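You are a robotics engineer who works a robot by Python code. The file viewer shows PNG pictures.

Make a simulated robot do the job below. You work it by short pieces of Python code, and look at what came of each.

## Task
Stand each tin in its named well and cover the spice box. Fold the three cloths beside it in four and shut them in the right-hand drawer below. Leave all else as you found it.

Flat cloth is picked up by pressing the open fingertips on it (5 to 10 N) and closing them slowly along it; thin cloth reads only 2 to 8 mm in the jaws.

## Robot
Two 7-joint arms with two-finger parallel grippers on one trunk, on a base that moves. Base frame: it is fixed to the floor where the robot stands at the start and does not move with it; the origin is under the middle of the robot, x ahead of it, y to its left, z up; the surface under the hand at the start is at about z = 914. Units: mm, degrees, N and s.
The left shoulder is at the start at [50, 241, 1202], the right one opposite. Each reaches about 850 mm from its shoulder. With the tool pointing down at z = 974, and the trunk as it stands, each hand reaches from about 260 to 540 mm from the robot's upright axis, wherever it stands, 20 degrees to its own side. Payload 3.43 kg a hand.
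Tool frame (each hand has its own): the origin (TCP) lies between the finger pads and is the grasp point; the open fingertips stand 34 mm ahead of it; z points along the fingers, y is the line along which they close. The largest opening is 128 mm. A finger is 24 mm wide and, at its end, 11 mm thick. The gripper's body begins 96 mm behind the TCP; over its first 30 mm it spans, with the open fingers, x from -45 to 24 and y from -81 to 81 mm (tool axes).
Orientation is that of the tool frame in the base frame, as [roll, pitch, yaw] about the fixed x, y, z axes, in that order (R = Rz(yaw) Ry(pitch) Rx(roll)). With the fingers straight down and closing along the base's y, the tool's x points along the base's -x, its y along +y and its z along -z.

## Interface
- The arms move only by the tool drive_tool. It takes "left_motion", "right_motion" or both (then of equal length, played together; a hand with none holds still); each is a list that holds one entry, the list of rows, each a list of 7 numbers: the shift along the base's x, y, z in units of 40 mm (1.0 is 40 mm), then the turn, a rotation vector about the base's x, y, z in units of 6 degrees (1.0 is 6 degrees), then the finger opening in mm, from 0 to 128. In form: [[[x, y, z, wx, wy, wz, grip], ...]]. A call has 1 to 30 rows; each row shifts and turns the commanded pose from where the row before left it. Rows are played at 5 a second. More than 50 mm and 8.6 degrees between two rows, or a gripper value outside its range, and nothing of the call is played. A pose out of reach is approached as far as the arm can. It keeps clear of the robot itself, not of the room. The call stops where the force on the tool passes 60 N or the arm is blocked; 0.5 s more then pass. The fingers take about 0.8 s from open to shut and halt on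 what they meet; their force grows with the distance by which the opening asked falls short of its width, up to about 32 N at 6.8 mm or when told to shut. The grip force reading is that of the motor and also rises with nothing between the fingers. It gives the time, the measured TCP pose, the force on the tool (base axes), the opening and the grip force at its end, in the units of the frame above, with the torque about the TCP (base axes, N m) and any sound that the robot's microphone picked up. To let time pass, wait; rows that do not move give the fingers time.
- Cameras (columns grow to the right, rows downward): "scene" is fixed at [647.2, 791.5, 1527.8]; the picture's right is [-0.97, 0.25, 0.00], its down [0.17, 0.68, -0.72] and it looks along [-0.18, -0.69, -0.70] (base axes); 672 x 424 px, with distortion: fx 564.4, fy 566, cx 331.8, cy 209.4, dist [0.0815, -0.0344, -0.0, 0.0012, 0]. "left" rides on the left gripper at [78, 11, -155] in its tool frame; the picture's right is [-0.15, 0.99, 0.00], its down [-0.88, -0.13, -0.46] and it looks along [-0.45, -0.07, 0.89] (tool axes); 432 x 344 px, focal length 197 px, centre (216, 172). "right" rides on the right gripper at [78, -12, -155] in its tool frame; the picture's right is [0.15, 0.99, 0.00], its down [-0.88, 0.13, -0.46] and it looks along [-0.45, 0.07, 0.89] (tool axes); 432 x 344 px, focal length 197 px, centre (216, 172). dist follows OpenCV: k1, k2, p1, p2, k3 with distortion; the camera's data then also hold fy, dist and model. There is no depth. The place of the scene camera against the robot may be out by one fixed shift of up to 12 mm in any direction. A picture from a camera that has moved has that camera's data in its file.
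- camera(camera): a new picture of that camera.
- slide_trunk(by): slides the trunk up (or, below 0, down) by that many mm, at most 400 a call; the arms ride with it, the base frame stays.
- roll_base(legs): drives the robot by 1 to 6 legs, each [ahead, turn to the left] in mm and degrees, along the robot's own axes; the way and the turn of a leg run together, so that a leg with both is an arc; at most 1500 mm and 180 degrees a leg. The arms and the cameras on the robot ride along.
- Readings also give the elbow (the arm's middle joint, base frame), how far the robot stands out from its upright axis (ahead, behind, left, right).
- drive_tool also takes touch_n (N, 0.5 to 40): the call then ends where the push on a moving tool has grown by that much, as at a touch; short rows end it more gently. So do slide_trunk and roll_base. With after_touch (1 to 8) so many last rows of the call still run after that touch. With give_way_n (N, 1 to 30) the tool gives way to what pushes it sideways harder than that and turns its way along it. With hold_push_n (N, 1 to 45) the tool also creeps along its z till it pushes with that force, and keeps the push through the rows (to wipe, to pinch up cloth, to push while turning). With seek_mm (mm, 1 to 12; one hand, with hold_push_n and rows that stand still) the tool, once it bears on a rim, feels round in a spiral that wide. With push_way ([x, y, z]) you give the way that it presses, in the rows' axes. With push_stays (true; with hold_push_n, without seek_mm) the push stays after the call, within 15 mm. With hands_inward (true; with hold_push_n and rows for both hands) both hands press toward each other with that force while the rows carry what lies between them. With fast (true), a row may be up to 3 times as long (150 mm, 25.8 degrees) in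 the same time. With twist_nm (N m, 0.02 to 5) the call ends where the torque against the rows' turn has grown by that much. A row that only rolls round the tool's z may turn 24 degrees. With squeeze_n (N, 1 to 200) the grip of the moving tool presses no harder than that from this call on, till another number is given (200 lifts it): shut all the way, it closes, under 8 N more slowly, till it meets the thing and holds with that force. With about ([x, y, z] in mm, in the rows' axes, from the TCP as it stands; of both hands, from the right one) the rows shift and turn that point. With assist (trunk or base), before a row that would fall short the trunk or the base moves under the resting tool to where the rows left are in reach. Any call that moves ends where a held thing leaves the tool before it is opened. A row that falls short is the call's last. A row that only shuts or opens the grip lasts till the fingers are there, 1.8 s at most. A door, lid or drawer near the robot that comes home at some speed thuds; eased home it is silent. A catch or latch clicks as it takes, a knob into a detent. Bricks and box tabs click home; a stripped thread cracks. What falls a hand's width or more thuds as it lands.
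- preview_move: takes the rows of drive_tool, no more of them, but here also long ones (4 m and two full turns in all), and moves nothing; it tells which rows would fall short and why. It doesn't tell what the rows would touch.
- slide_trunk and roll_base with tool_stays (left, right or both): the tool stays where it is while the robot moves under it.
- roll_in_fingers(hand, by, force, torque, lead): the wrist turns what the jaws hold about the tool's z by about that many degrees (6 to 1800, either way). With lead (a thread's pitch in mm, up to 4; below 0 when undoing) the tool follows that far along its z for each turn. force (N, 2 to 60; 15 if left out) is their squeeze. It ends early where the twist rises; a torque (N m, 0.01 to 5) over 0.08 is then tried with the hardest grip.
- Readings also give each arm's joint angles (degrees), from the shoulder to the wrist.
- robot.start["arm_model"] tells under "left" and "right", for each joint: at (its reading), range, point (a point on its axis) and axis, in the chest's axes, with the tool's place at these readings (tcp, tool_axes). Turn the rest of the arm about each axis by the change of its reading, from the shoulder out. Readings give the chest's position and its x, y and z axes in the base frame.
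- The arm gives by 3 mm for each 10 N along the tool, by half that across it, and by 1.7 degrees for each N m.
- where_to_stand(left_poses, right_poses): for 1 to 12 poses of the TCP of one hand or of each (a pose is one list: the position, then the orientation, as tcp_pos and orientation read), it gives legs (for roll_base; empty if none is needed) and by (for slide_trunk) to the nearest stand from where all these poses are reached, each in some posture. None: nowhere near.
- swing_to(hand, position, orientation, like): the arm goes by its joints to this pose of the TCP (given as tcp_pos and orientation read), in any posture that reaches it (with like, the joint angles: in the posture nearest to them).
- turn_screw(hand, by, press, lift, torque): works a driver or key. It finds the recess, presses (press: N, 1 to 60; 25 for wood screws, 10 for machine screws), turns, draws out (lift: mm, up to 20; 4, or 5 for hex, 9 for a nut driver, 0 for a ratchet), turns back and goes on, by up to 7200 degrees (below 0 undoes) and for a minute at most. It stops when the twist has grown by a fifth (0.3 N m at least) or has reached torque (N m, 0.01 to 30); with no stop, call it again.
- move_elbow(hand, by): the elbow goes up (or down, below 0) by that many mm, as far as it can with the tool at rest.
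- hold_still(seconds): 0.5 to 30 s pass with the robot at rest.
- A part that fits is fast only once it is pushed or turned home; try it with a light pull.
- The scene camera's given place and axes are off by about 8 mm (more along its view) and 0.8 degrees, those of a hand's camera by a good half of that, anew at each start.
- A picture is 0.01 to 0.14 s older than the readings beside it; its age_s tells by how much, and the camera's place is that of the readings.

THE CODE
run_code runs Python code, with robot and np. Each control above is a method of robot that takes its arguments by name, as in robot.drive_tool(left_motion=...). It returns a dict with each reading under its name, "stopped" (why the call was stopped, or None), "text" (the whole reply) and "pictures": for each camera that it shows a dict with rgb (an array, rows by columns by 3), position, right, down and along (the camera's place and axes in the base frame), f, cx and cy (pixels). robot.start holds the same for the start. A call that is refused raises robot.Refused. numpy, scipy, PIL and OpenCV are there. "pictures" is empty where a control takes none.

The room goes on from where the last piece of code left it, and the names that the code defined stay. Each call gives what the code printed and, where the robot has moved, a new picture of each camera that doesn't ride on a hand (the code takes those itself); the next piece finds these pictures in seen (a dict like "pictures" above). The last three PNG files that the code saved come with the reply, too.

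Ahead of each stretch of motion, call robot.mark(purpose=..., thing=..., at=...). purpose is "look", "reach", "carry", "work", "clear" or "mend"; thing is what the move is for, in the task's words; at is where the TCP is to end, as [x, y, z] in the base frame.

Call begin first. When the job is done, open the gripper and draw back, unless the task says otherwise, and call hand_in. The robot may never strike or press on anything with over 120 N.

Request:
begin()

```text
The code runs in /workdir/runs/start0.
time: 0.0
left_tcp_pos: [328.0, 358.3, 1084.1]
left_orientation: [180.0, 0.0, -179.8]
left_force: [0.0, 0.0, 0.0]
left_moment: [0.0, 0.0, 0.0]
left_width: 128.0
left_grasp_force: 0.0
left_joint angles: [-4.7, 111.8, 18.1, 123.5, 115.1, -88.3, 37.7]
left_elbow: [79.0, 527.0, 1320.0]
right_tcp_pos: [372.4, 13.1, 1090.1]
right_orientation: [-180.0, 0.0, -180.0]
right_force: [0.0, 0.0, 0.0]
right_moment: [0.0, 0.0, 0.0]
right_width: 128.0
right_grasp_force: 0.2
right_joint angles: [105.5, 11.6, -83.9, 98.4, -73.5, 96.6, -91.4]
right_elbow: [346.0, -284.0, 1286.0]
trunk travel left (down, up): [-373.0, 28.0]
robot x, y, heading: [-0.4, 0.1, 0.1]
stands out: [420.0, 280.0, 600.0, 330.0]
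chest position: [-0.0, -0.0, 1201.7]
chest axes: [[1.0, 0.0, 0.0], [0.0, 1.0, 0.0], [0.0, 0.0, 1.0]]
at 0 s; pictures: scene
```

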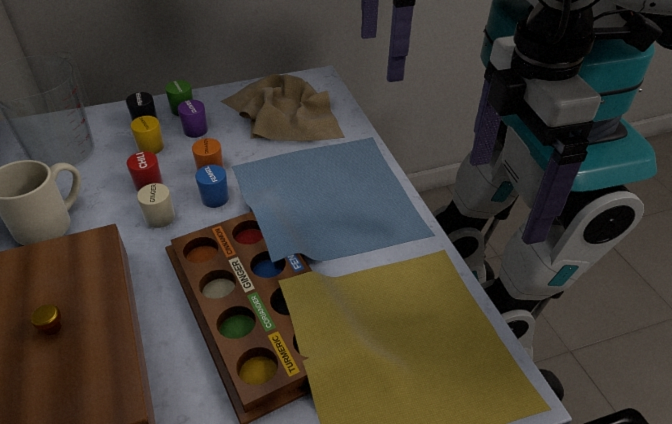

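```python
from PIL import Image
import cv2, json
def save(p,name,s=2):
    im=Image.fromarray(p['rgb']); im=im.resize((im.width*s,im.height*s),Image.LANCZOS); im.save(name)
P={}
for c in ['scene','left','right']:
    r=robot.camera(camera=c); P[c]=r['pictures'][c]; save(P[c],c+'.png',3 if c!='scene' else 2)
    print({k:v for k,v in P[c].items() if k!='rgb'})
print(robot.start.keys())
print(robot.start['arm_model'])
print(robot.start['text'])
```

```text
{'position': array([ 647.2,  791.5, 1527.8]), 'right': array([-0.9694,  0.2454,  0.    ]), 'down': array([ 0.1711,  0.6759, -0.7168]), 'along': array([-0.1759, -0.6949, -0.6972]), 'f': 564.4, 'cx': 331.8, 'cy': 209.4, 'fy': 566.0, 'dist': array([ 0.0815, -0.0344, -0.    ,  0.0012,  0.    ]), 'model': 'radial', 'age_s': 0.071}
{'position': array([ 249.7,  369.9, 1239.4]), 'right': array([ 0.1427,  0.9898, -0.0016]), 'down': array([ 0.8803, -0.1261,  0.4572]), 'along': array([ 0.4523, -0.0667, -0.8893]), 'f': 196.8, 'cx': 216.0, 'cy': 172.0, 'age_s': 0.043}
{'position': array([ 295.1,    1.4, 1244.7]), 'right': array([-0.1468,  0.9892, -0.0017]), 'down': array([0.8802, 0.1315, 0.456 ]), 'along': array([ 0.4514,  0.0654, -0.8899]), 'f': 196.8, 'cx': 216.0, 'cy': 172.0, 'age_s': 0.031}
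dict_keys(['stopped', 'text', 'time', 'left_tcp_pos', 'left_orientation', 'left_force', 'left_moment', 'left_width', 'left_grasp_force', 'left_joint angles', 'left_elbow', 'right_tcp_pos', 'right_orientation', 'right_force', 'right_moment', 'right_width', 'right_grasp_force', 'right_joint angles', 'right_elbow', 'trunk travel left (down, up)', 'robot x, y, heading', 'stands out', 'chest position', 'chest axes', 'pictures', 'arm_model'])
{'left': {'at': [-4.69, 111.76, 18.1, 123.54, 115.07, -88.31, 37.73], 'range': [[-66.0, 170.0], [-23.0, 147.0], [-147.0, 147.0], [2.0, 144.0], [-164.0, 164.0], [-115.0, 115.0], [-172.0, 172.0]], 'point': [[50.0, 176.7, 0.0], [50.0, 241.1, 0.0], [52.8, 327.5, 34.4], [78.8, 526.8, 118.7], [166.1, 482.5, 124.4], [327.8, 358.3, 118.4], [327.9, 358.3, 63.4]], 'axis': [[0.0, -1.0, 0.0], [0.9966, 0.0, -0.0818], [-0.0303, -0.9288, -0.3694], [0.2373, 0.3523, -0.9053], [-0.7926, 0.6091, 0.0293], [-0.6093, -0.7929, -0.0004], [-0.0005, -0.0001, 1.0]], 'slides': [False, False, False, False, False, False, False], 'tcp': [327.9, 358.3, -117.6], 'tool_axes': [[-1.0, -0.0032, -0.0005], [-0.0032, 1.0, 0.0001], [0.0005, 0.0001, -1.0]]}, 'right': {'at': [105.46, 11.56, -83.9, 98.37, -73.55, 96.63, -91.4], 'range': [[-66.0, 170.0], [-23.0, 147.0], [-147.0, 147.0], [2.0, 144.0], [-164.0, 164.0], [-115.0, 115.0], [-172.0, 172.0]], 'point': [[50.0, -176.8, 0.0], [50.0, -241.2, 0.0], [137.8, -259.8, 24.3], [346.0, -283.8, 84.1], [367.5, -189.6, 100.8], [372.5, 13.0, 124.4], [372.5, 13.0, 69.4]], 'axis': [[0.0, -1.0, 0.0], [0.2666, 0.0, -0.9638], [0.9443, -0.2004, 0.2612], [-0.2856, -0.104, 0.9527], [0.0245, 0.993, 0.1158], [-0.9997, 0.0246, 0.0003], [-0.0003, 0.0004, -1.0]], 'slides': [False, False, False, False, False, False, False], 'tcp': [372.4, 13.1, -111.6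], 'tool_axes': [[-1.0, 0.0002, 0.0003], [0.0002, 1.0, 0.0004], [-0.0003, 0.0004, -1.0]]}}
time: 0.0
left_tcp_pos: [328.0, 358.3, 1084.1]
left_orientation: [180.0, 0.0, -179.8]
left_force: [0.0, 0.0, 0.0]
left_moment: [0.0, 0.0, 0.0]
left_width: 128.0
left_grasp_force: 0.0
left_joint angles: [-4.7, 111.8, 18.1, 123.5, 115.1, -88.3, 37.7]
left_elbow: [79.0, 527.0, 1320.0]
right_tcp_pos: [372.4, 13.1, 1090.1]
right_orientation: [-180.0, 0.0, -180.0]
right_force: [0.0, 0.0, 0.0]
right_moment: [0.0, 0.0, 0.0]
right_width: 128.0
right_grasp_force: 0.2
right_joint angles: [105.5, 11.6, -83.9, 98.4, -73.5, 96.6, -91.4]
right_elbow: [346.0, -284.0, 1286.0]
trunk travel left (down, up): [-373.0, 28.0]
robot x, y, heading: [-0.4, 0.1, 0.1]
stands out: [420.0, 280.0, 600.0, 330.0]
chest position: [-0.0, -0.0, 1201.7]
chest axes: [[1.0, 0.0, 0.0], [0.0, 1.0, 0.0], [0.0, 0.0, 1.0]]
at 0 s; pictures: scene.png, left.png, right.png
```

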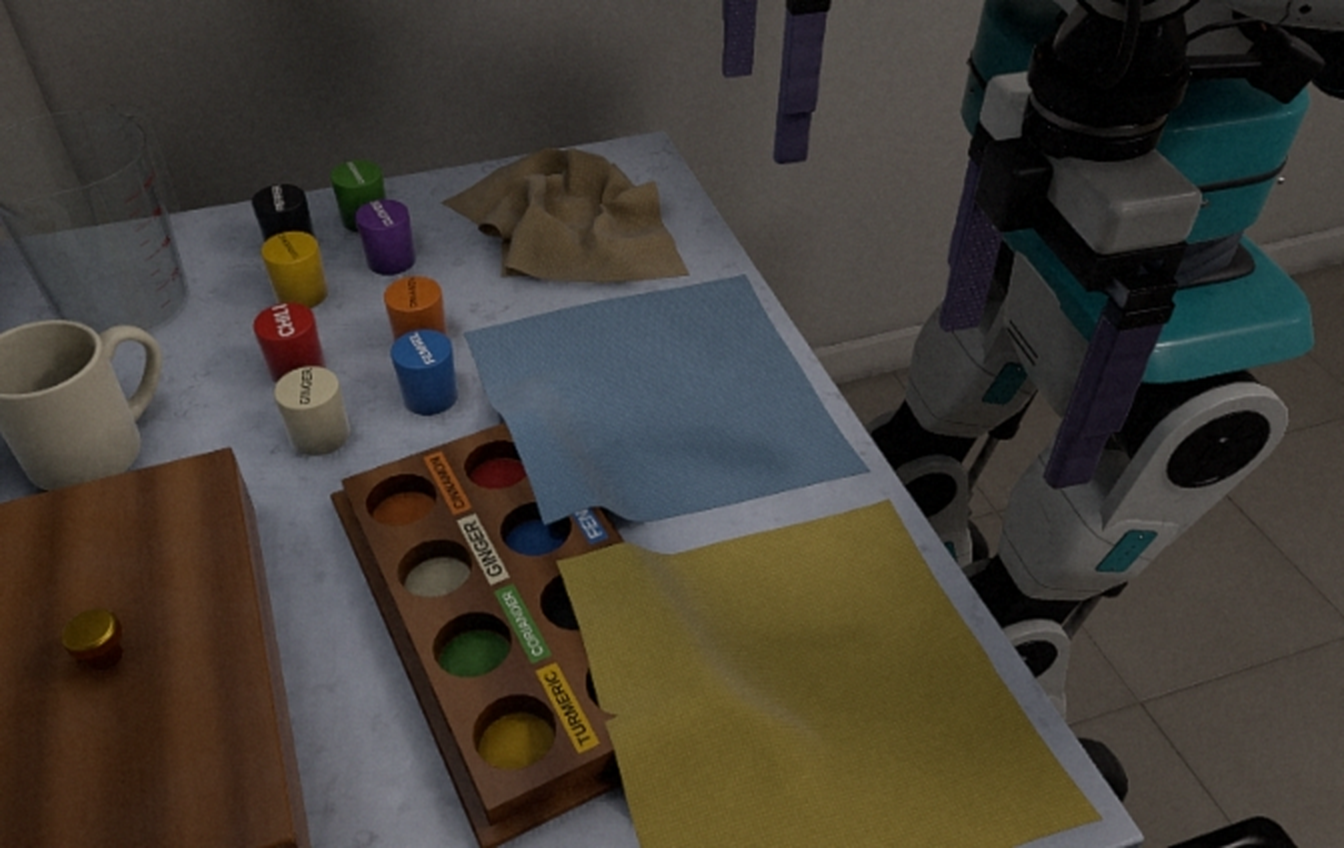

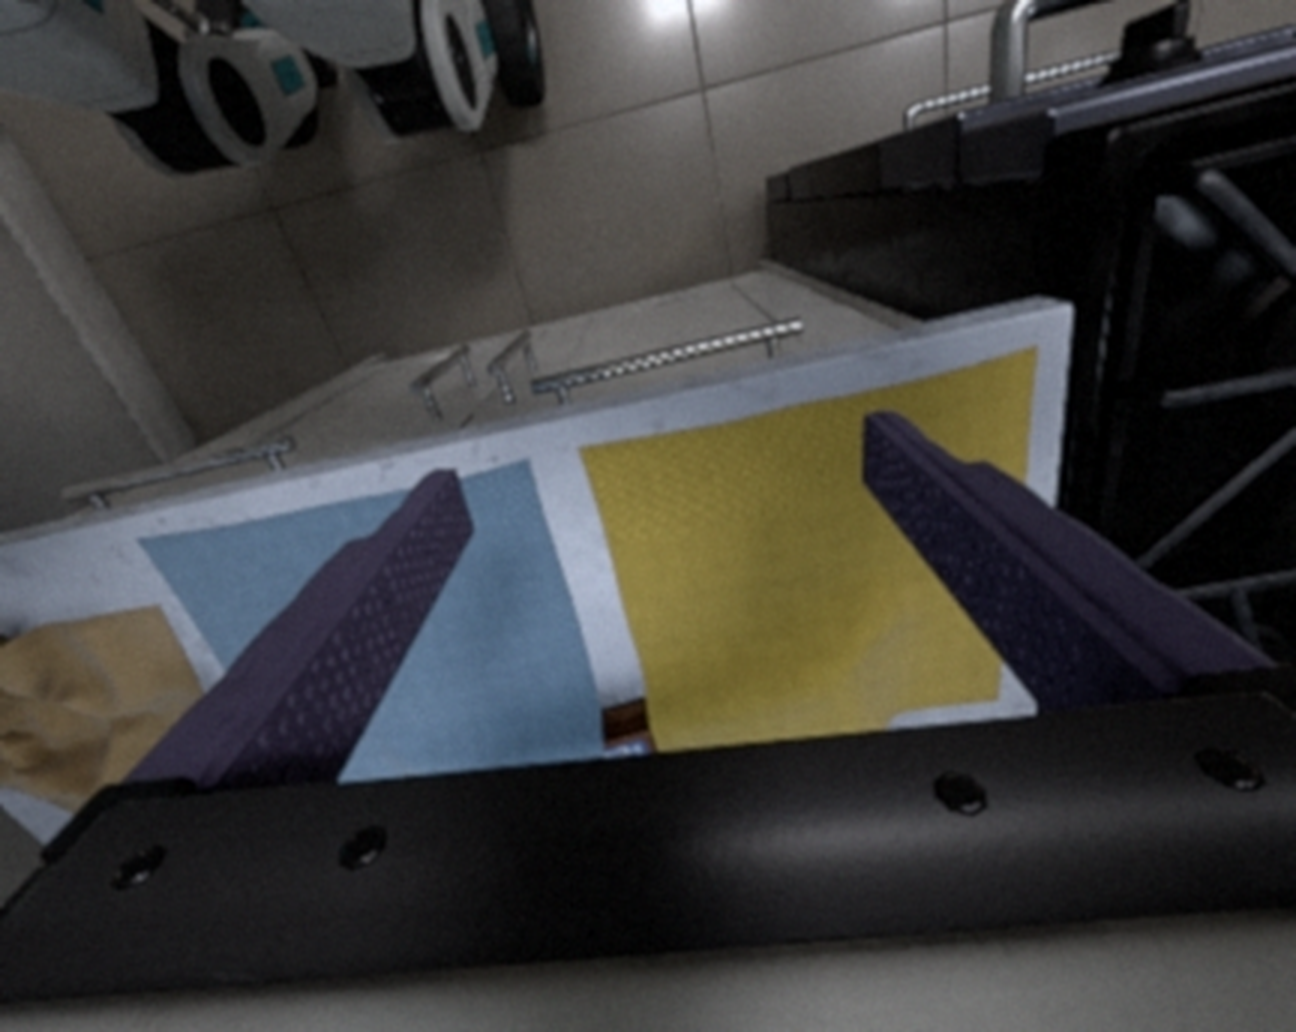

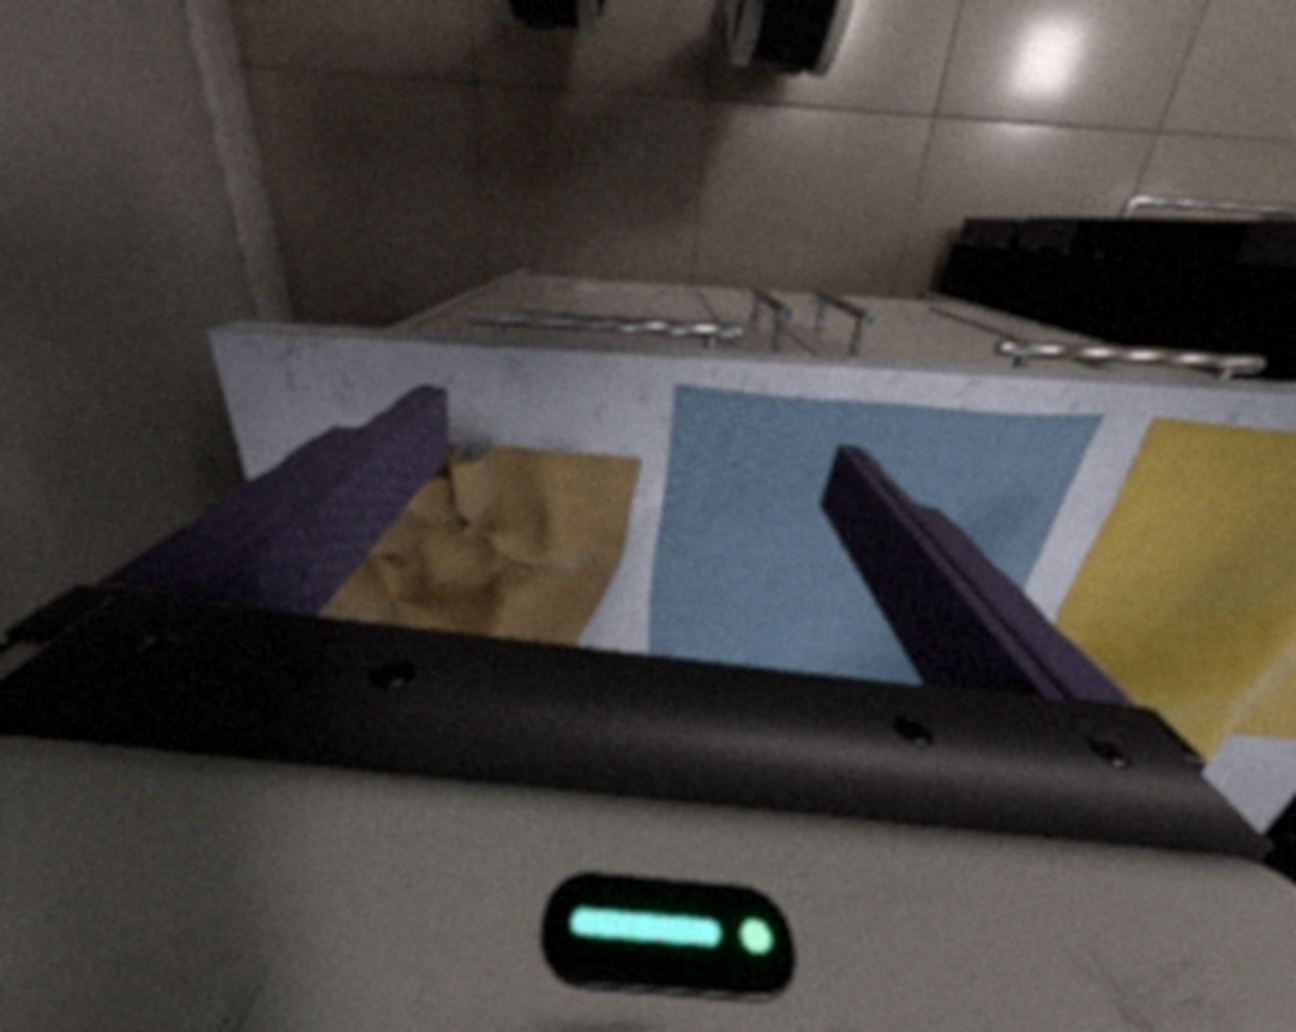

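```python
def ray(p,u,v):
    K=np.array([[p['f'],0,p['cx']],[0,p.get('fy',p['f']),p['cy']],[0,0,1.]])
    d=p.get('dist',None)
    if d is not None:
        x,y=cv2.undistortPoints(np.array([[[u,v]]],float),K,np.array(d,float))[0,0]
    else: x,y=(u-p['cx'])/p['f'],(v-p['cy'])/p['f']
    r=x*np.array(p['right'])+y*np.array(p['down'])+np.array(p['along'])
    return np.array(p['position'],float),r/np.linalg.norm(r)
def bp(p,u,v,z=914):
    o,r=ray(p,u,v); return o+r*(z-o[2])/r[2]
def proj(p,X):
    X=np.asarray(X,float); sh=X.shape[:-1]
    D=X.reshape(-1,3)-p['position']
    zz=D@p['along']; x=D@p['right']/zz; y=D@p['down']/zz
    d=p.get('dist',None)
    if d is not None:
        r2=x*x+y*y; k=1+d[0]*r2+d[1]*r2*r2+d[4]*r2**3
        x,y=x*k+2*d[2]*x*y+d[3]*(r2+2*x*x), y*k+d[2]*(r2+2*y*y)+2*d[3]*x*y
    uv=np.stack([x*p['f']+p['cx'],y*p.get('fy',p['f'])+p['cy']],-1)
    uv[zz<=0]=-1e4
    return uv.reshape(sh+(2,))
def tri(obs):
    A=np.zeros((3,3));b=np.zeros(3);R=[]
    for p,u,v in obs:
        o,r=ray(p,u,v);M=np.eye(3)-np.outer(r,r);A+=M;b+=M@o;R.append((o,M))
    X=np.linalg.solve(A,b)
    return X,[round(float(np.linalg.norm(M@(X-o))),1) for o,M in R]
def top(p,name,z=914,xr=(250,900),yr=(-300,620),s=1.5,gain=1.5,grid=50):
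    # picture: up=+x, left=+y
    xs=np.arange(xr[1],xr[0],-1/s); ys=np.arange(yr[1],yr[0],-1/s)
    X=np.stack(np.broadcast_arrays(xs[:,None],ys[None,:],z),-1)
    uv=proj(p,X).astype(np.float32)
    im=cv2.remap(p['rgb'],uv[...,0],uv[...,1],cv2.INTER_CUBIC)
    im=np.clip(im.astype(float)*gain,0,255).astype(np.uint8).copy()
    if grid:
        ov=im.copy()
        for x in range(int(np.ceil(xr[0]/grid))*grid,int(xr[1]),grid):
            r=int(round((xr[1]-x)*s)); cv2.line(ov,(0,r),(im.shape[1],r),(255,255,255),1)
        for y in range(int(np.ceil(yr[0]/grid))*grid,int(yr[1]),grid):
            c=int(round((yr[1]-y)*s)); cv2.line(ov,(c,0),(c,im.shape[0]),(255,255,255),1)
        im=cv2.addWeighted(ov,0.3,im,0.7,0)
        for x in range(int(np.ceil(xr[0]/grid))*grid,int(xr[1]),grid):
            r=int(round((xr[1]-x)*s)); cv2.putText(im,str(x),(2,r-2),0,0.45,(255,60,60),1)
        for y in range(int(np.ceil(yr[0]/grid))*grid,int(yr[1]),grid):
            c=int(round((yr[1]-y)*s)); cv2.putText(im,str(y),(c+2,12),0,0.45,(255,60,60),1)
    if name: Image.fromarray(im).save(name)
    return im
P0=P
top(P['scene'],'t_scene.png')
top(P['left'],'t_left.png',xr=(150,600))
top(P['right'],'t_right.png',xr=(150,600))
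```

```text
at 0 s; pictures: t_scene.png, t_left.png, t_right.png
```

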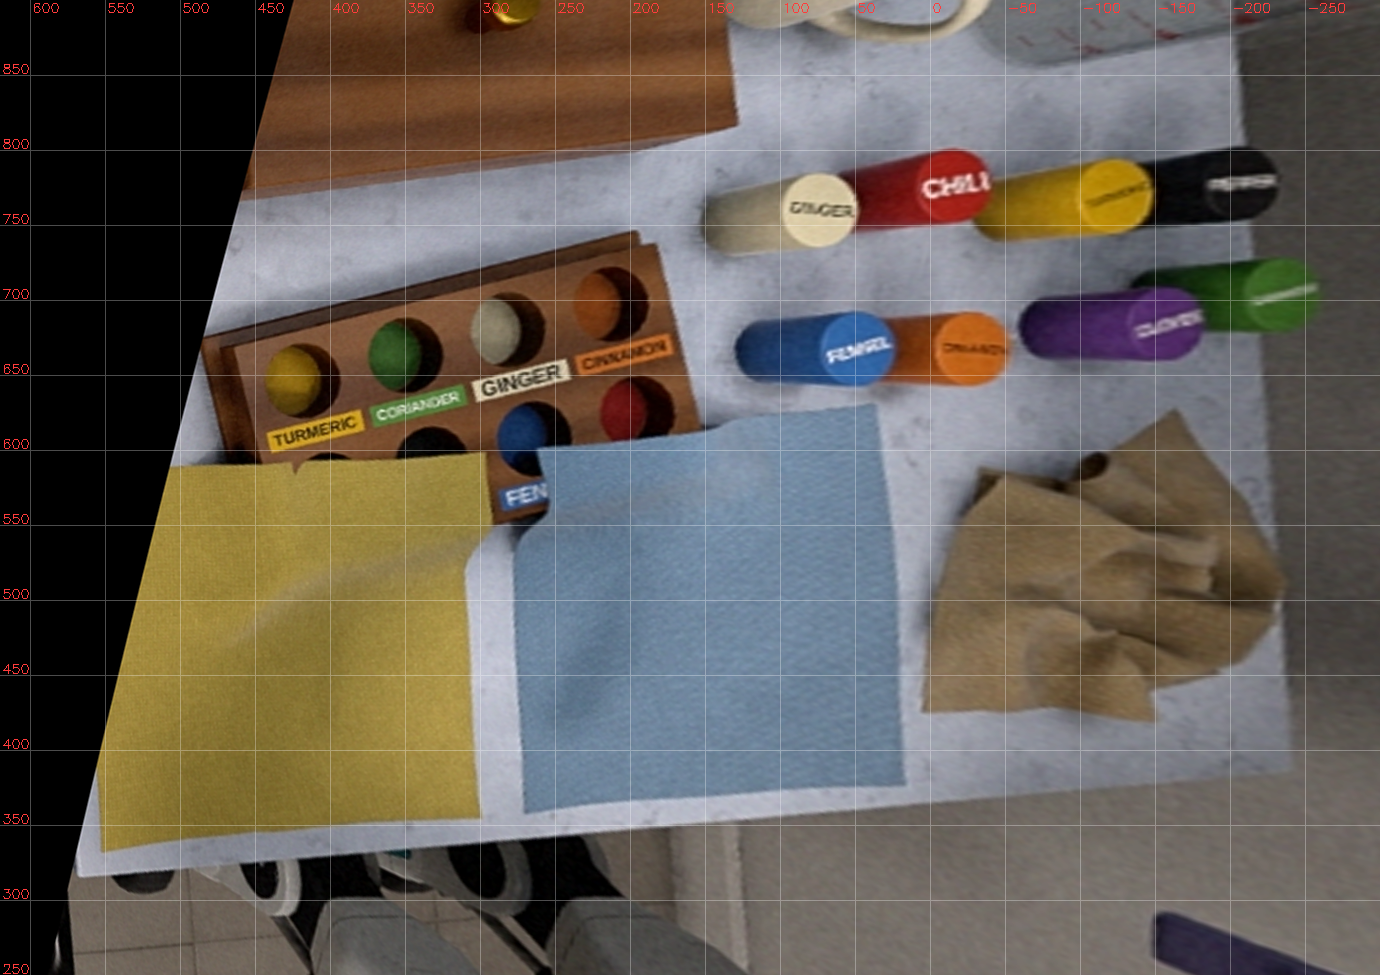

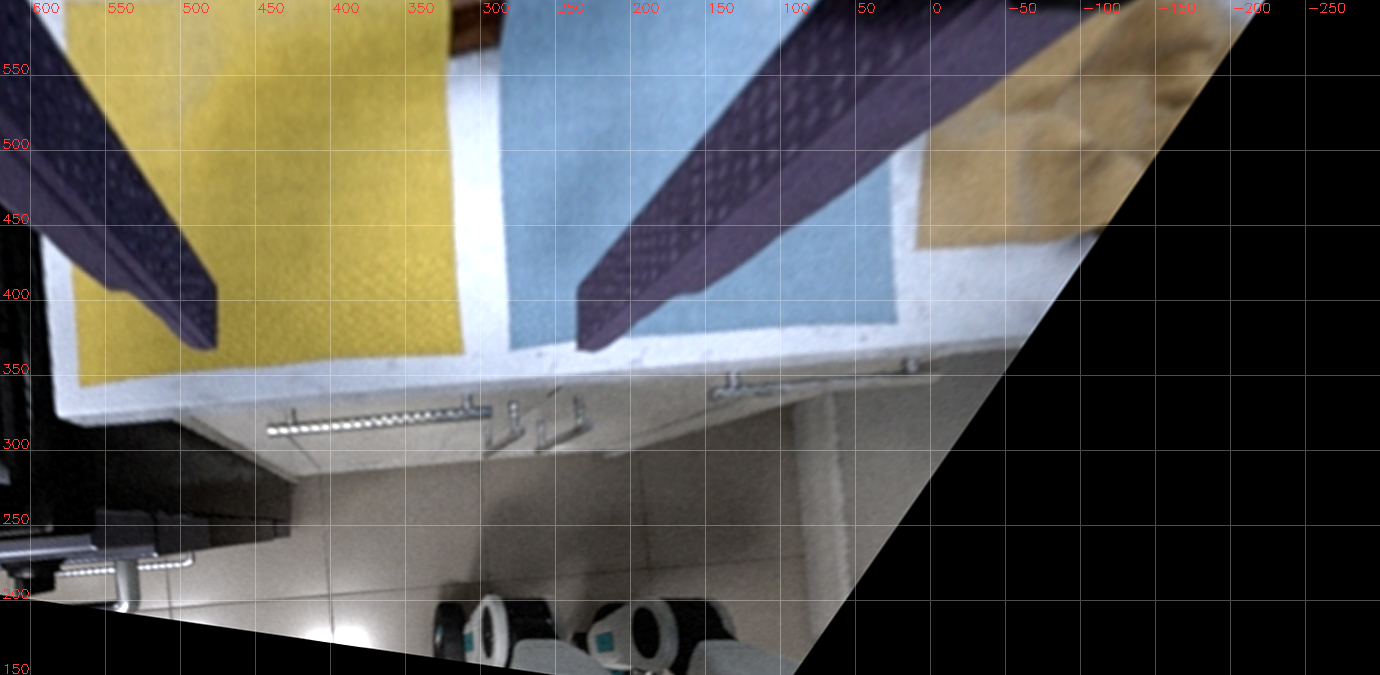

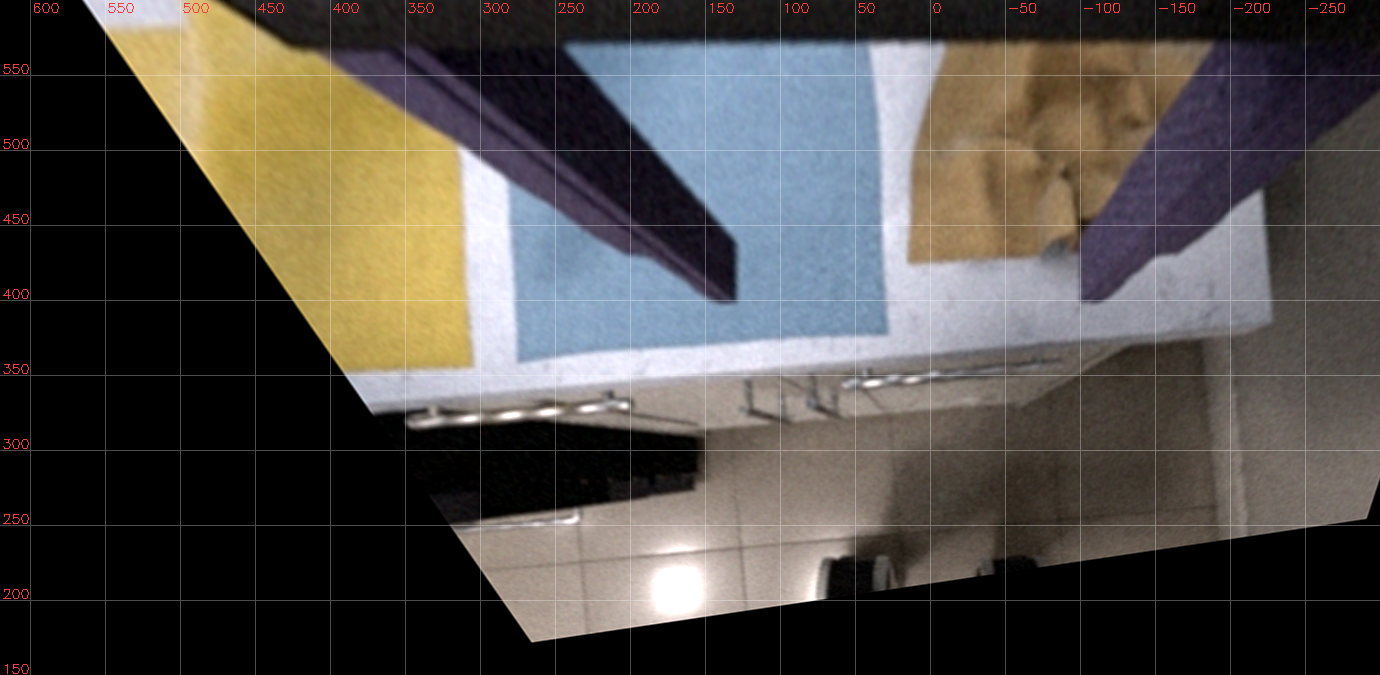

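```python
def shot(c,n=6):
    ps=[robot.camera(camera=c)['pictures'][c] for i in range(n)]
    p=dict(ps[-1]); p['rgb']=np.clip(np.mean([q['rgb'].astype(float) for q in ps],0)+.5,0,255).astype(np.uint8)
    return p
def crop(p,name,u0,v0,u1,v1,s=5,gamma=0.75,step=10,pts=None):
    im=p['rgb'][v0:v1,u0:u1]
    im=(255*(im/255.)**gamma).astype(np.uint8)
    im=cv2.resize(im,None,fx=s,fy=s,interpolation=cv2.INTER_CUBIC)
    for u in range((u0+step-1)//step*step,u1,step):
        c=int((u-u0+.5)*s); cv2.line(im,(c,0),(c,6),(255,255,0),1)
        if u%(2*step)==0: cv2.putText(im,str(u),(c-12,18),0,0.4,(255,255,0),1)
    for v in range((v0+step-1)//step*step,v1,step):
        r=int((v-v0+.5)*s); cv2.line(im,(0,r),(6,r),(255,255,0),1)
        if v%(2*step)==0: cv2.putText(im,str(v),(8,r+4),0,0.4,(255,255,0),1)
    if pts is not None:
        for u,v in np.asarray(pts).reshape(-1,2):
            if abs(u)<5000 and abs(v)<5000: cv2.circle(im,(int(round((u-u0+.5)*s-.5)),int(round((v-v0+.5)*s-.5))),1,(0,255,255),-1)
    Image.fromarray(im).save(name)
S0=shot('scene',10); L0=shot('left',8); R0=shot('right',8)
crop(S0,'a.png',110,60,360,240,s=6)
crop(S0,'b.png',150,195,350,424,s=5)
crop(S0,'c.png',0,200,200,424,s=5)
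```

```text
at 0 s; pictures: a.png, b.png, c.png
```

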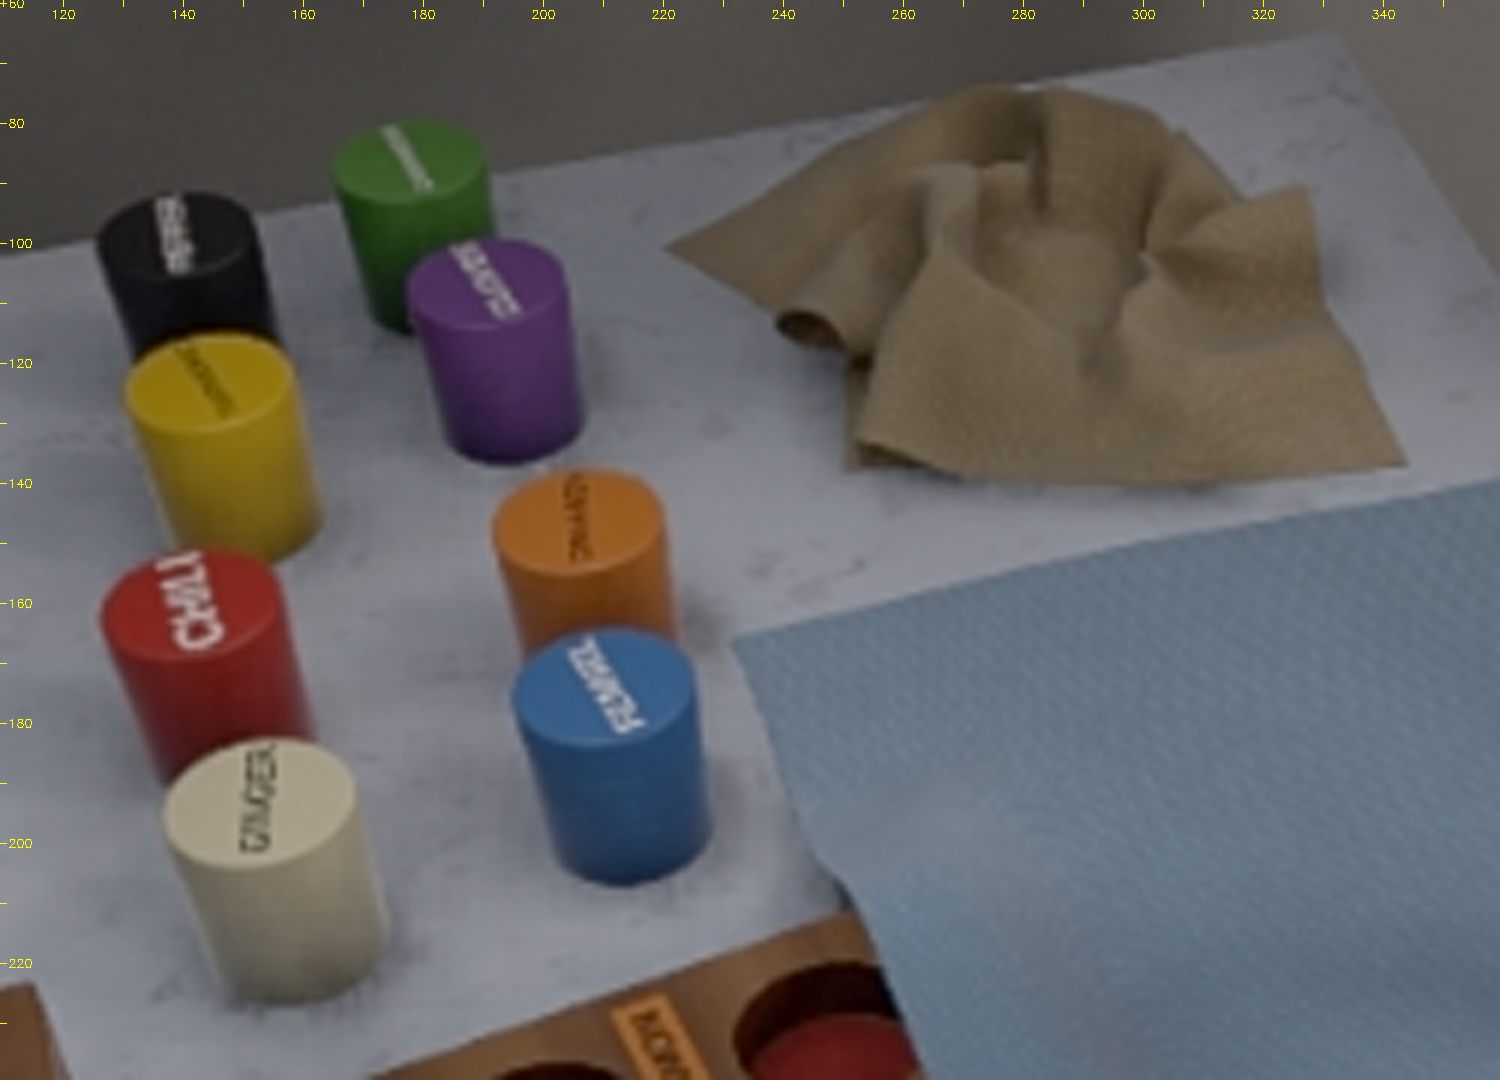

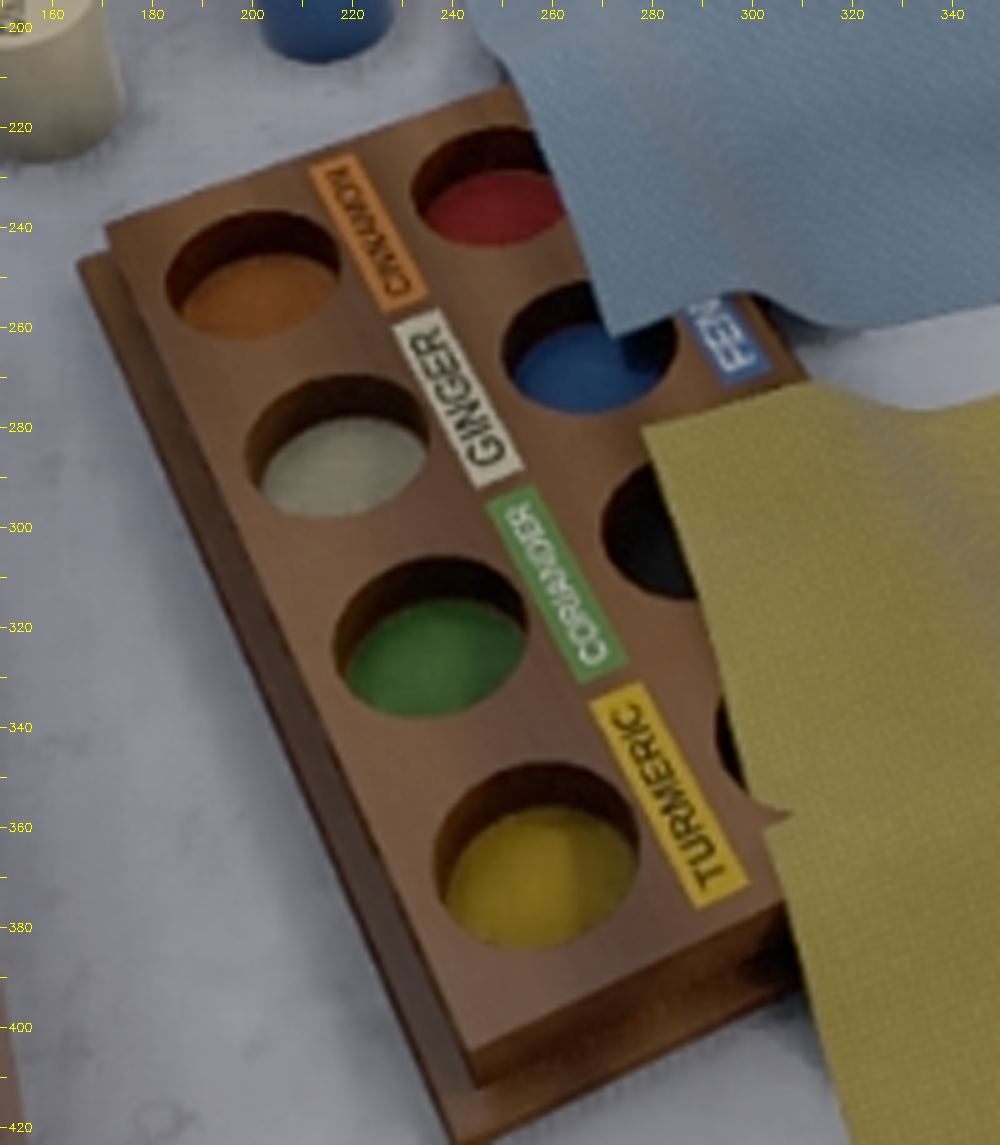

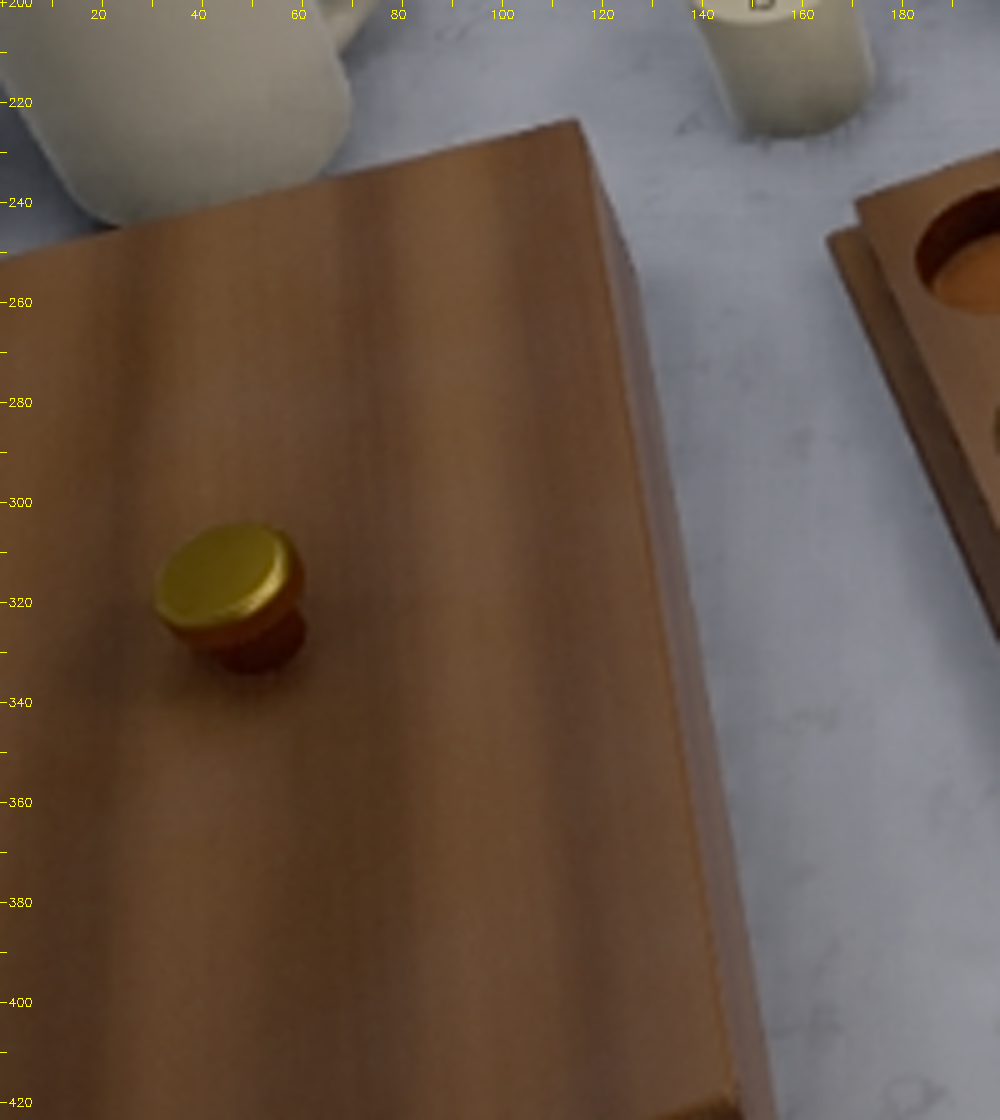

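```python
np.set_printoptions(precision=1,suppress=True,linewidth=160)
def hgt(p,top_uv,bot_uv,z0=914):
    B=bp(p,*bot_uv,z0); best=None
    for z in np.arange(z0,z0+150,.25):
        e=np.linalg.norm(bp(p,*top_uv,z)[:2]-B[:2])
        if best is None or e<best[0]: best=(e,z)
    return B,best
print('lid corner',hgt(S0,(115,223),(126.5,255)))
for uv in [(115,223),(147,416),(0,251)]: print(bp(S0,*uv,970))
print('knob',bp(S0,50,326,970),bp(S0,44,314.5,990),bp(S0,44,314.5,995))
print('box',hgt(S0,(243.5,404),(245,412.5),920))
for uv in [(170.5,239.5),(243.5,404)]: print(bp(S0,*uv,938))
for uv in [(165,247),(241,423)]: print(bp(S0,*uv,920))
tt={'pepper':(138.8,98.3),'cor':(177.8,86.2),'cloves':(190.7,106.7),'tur':(144.6,122.8),'cin':(205.8,146.2),'chili':(141.5,160),'fen':(210.2,173.8),'gin':(152.8,193.2)}
for k,uv in tt.items(): print(k,bp(S0,*uv,962))
for hand,poses in [('right',[[770,60,965,180,0,180]]),('right',[[760,-140,965,180,0,180]]),('left',[[850,320,1000,180,0,180]]),('left',[[590,570,950,180,0,180]]),('left',[[590,570,950,180,0,180],[340,550,950,180,0,180]])]:
    r=robot.where_to_stand(**{hand+'_poses':poses}); print(hand,poses,r['text'])
crop(L0,'a.png',0,0,432,260,s=3,step=10)
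crop(R0,'b.png',0,0,432,260,s=3,step=10)
crop(S0,'c.png',330,0,672,424,s=3)
```

```text
lid corner (array([799.5, 198. , 914. ]), (np.float64(0.9015959455843593), np.float64(978.75)))
[801.  188.5 970. ]
[763.  481.1 970. ]
[941.  204.8 970. ]
knob [868.4 342.  970. ] [868.5 340.2 990. ] [866.4 344.4 995. ]
box (array([667.9, 477. , 920. ]), (np.float64(0.3499755720241753), np.float64(939.25)))
[734.4 206.7 938. ]
[667.6 476.3 938. ]
[745.3 201.8 920. ]
[673.8 487.8 920. ]
pepper [ 767.9 -130.4  962. ]
cor [ 698.9 -154.6  962. ]
cloves [681.2 -82.8 962. ]
tur [759.6 -52.6 962. ]
cin [666.1  35.9 962. ]
chili [766.2  47.3 962. ]
fen [665.9 106.3 962. ]
gin [751.4 129.9 962. ]
right [[770, 60, 965, 180, 0, 180]] legs: [[75.0, 0.0], [0.0, 60.0]]
by: 0.0
right [[760, -140, 965, 180, 0, 180]] legs: [[75.0, 0.0], [0.0, 60.0]]
by: 0.0
left [[850, 320, 1000, 180, 0, 180]] legs: [[0.0, 71.6], [237.2, 0.0], [0.0, -131.6]]
by: 0.0
left [[590, 570, 950, 180, 0, 180]] legs: [[0.0, 45.0], [106.1, 0.0], [0.0, -60.0]]
by: 0.0
left [[590, 570, 950, 180, 0, 180], [340, 550, 950, 180, 0, 180]] legs: [[0.0, 45.0], [106.1, 0.0], [0.0, -60.0]]
by: 0.0
at 0 s; pictures: scene, a.png, b.png, c.png
```

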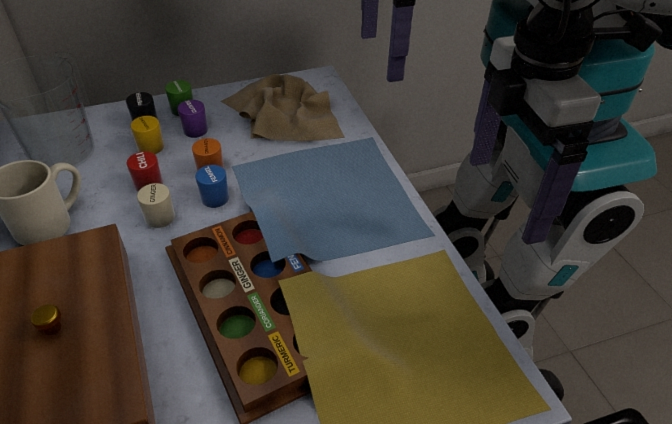

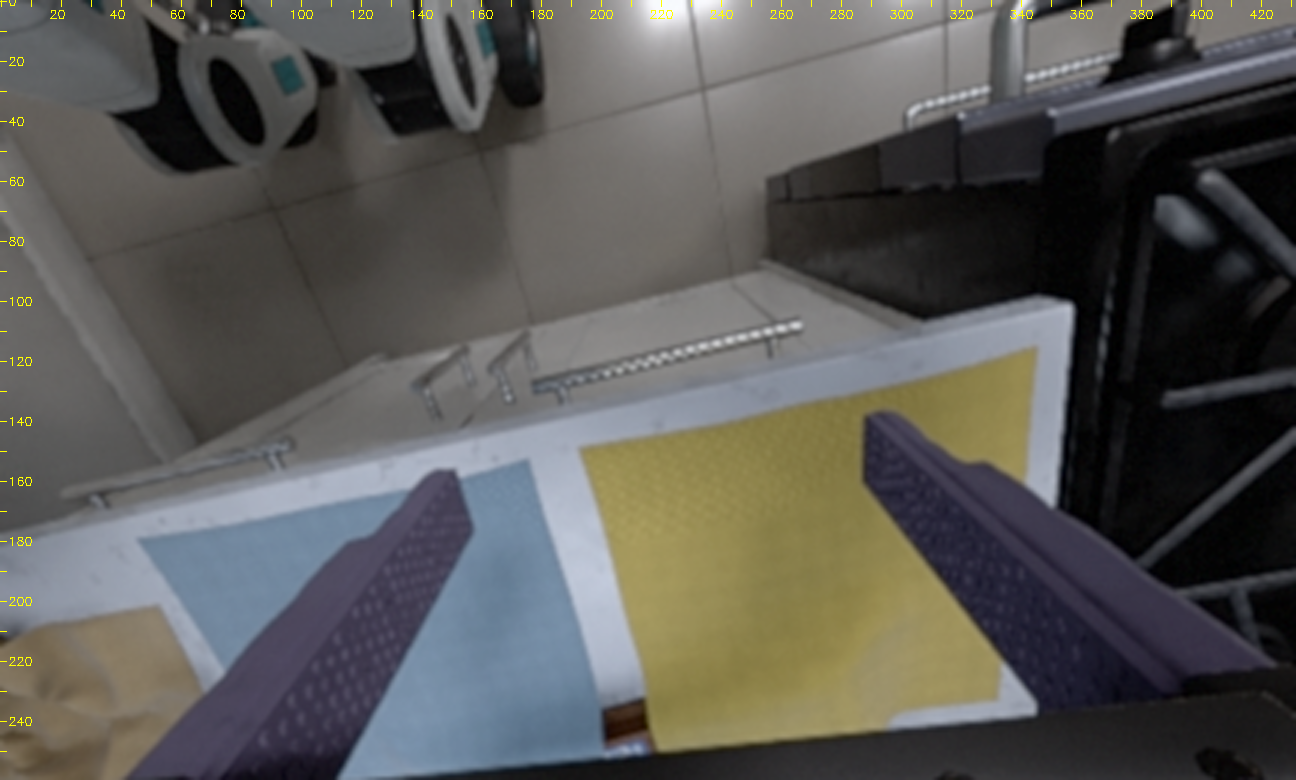

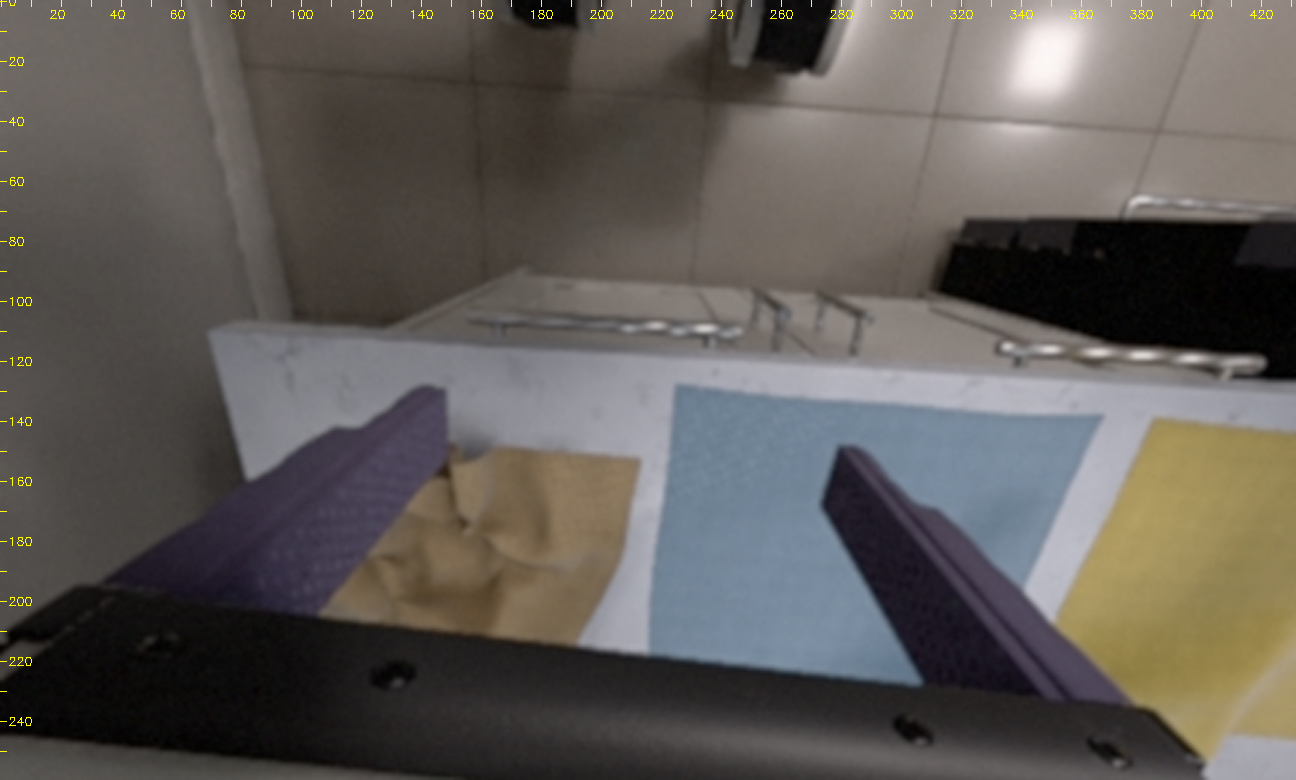

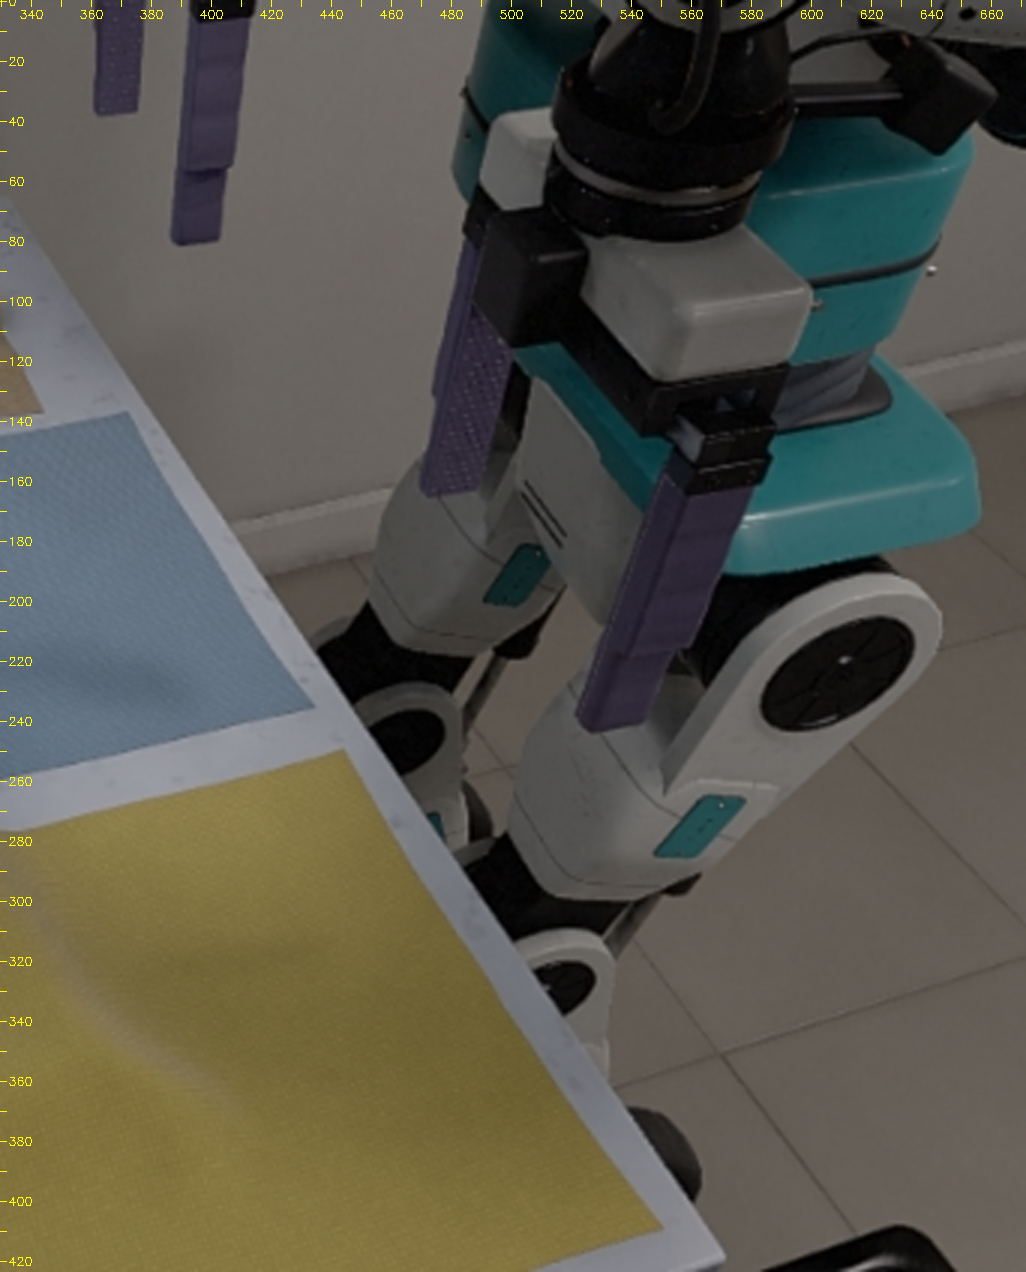

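```python
from scipy.spatial.transform import Rotation as Rot
from scipy.optimize import least_squares
CAL={'scene':np.zeros(6),'left':np.zeros(6),'right':np.zeros(6)}
def corr(p,cam,c=None):
    c=CAL[cam] if c is None else c
    raw=p.get('raw',p)
    R=np.stack([raw['right'],raw['down'],raw['along']],1)
    U,_,Vt=np.linalg.svd(R); R=U@Vt
    R2=R@Rot.from_rotvec(np.radians(c[3:])).as_matrix()
    q=dict(p); q['raw']={k:raw[k] for k in ['position','right','down','along']}
    q['position']=np.array(raw['position'])+R@c[:3]; q['right'],q['down'],q['along']=R2.T; q['cam']=cam
    return q
def Rm(o): return Rot.from_euler('xyz',o,degrees=True).as_matrix()
def toolpt(st,h,x): return np.array(st[h+'_tcp_pos'])+Rm(st[h+'_orientation'])@np.array(x,float)
st0=robot.start
OBS=[] # (cam,pic,name,u,v)
FIX={} # name -> known point
ZP={}  # name -> z relative to the counter
def add(cam,p,d):
    for k,(u,v) in d.items(): OBS.append((cam,p,k,u,v))
add('scene',S0,{'bNR':(372.2,136.8),'bNL':(434.5,235.2),'yNR':(444.5,249.2),'yNL':(550.8,408.8),'tNL':(344.5,136.8),'cL':(571.2,417.8),'cR':(331.2,65)})
add('left',L0,{'bNR':(45.5,178.8),'bNL':(175.8,152.8),'yNR':(192.8,148.8),'yNL':(345.2,115.2),'tNL':(52.8,201.2),'cL':(357.8,100.8)})
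add('right',R0,{'bNR':(224.8,127.5),'bNL':(367.2,137.8),'yNR':(383.8,139.2),'tNL':(213.2,152.2),'cR':(69.5,110.5)})
for k in ['bNR','bNL','yNR','yNL','tNL']: ZP[k]=1.5
ZP['cL']=ZP['cR']=0
for h in ['left','right']:
    for nm,x in {'a':(12,-64,34),'b':(-12,-64,34),'c':(12,64,34),'d':(-12,64,34),'e':(12,75,34),'f':(-12,75,34)}.items():
        FIX[h+nm]=toolpt(st0,h,x)
pts=np.array(list(FIX.values()))
crop(S0,'a.png',340,0,600,260,s=5,pts=proj(S0,pts))
crop(L0,'b.png',110,110,340,200,s=6,pts=proj(L0,pts[:6]))
crop(R0,'c.png',110,110,340,200,s=6,pts=proj(R0,pts[6:]))
```

```text
at 0 s; pictures: a.png, b.png, c.png
```

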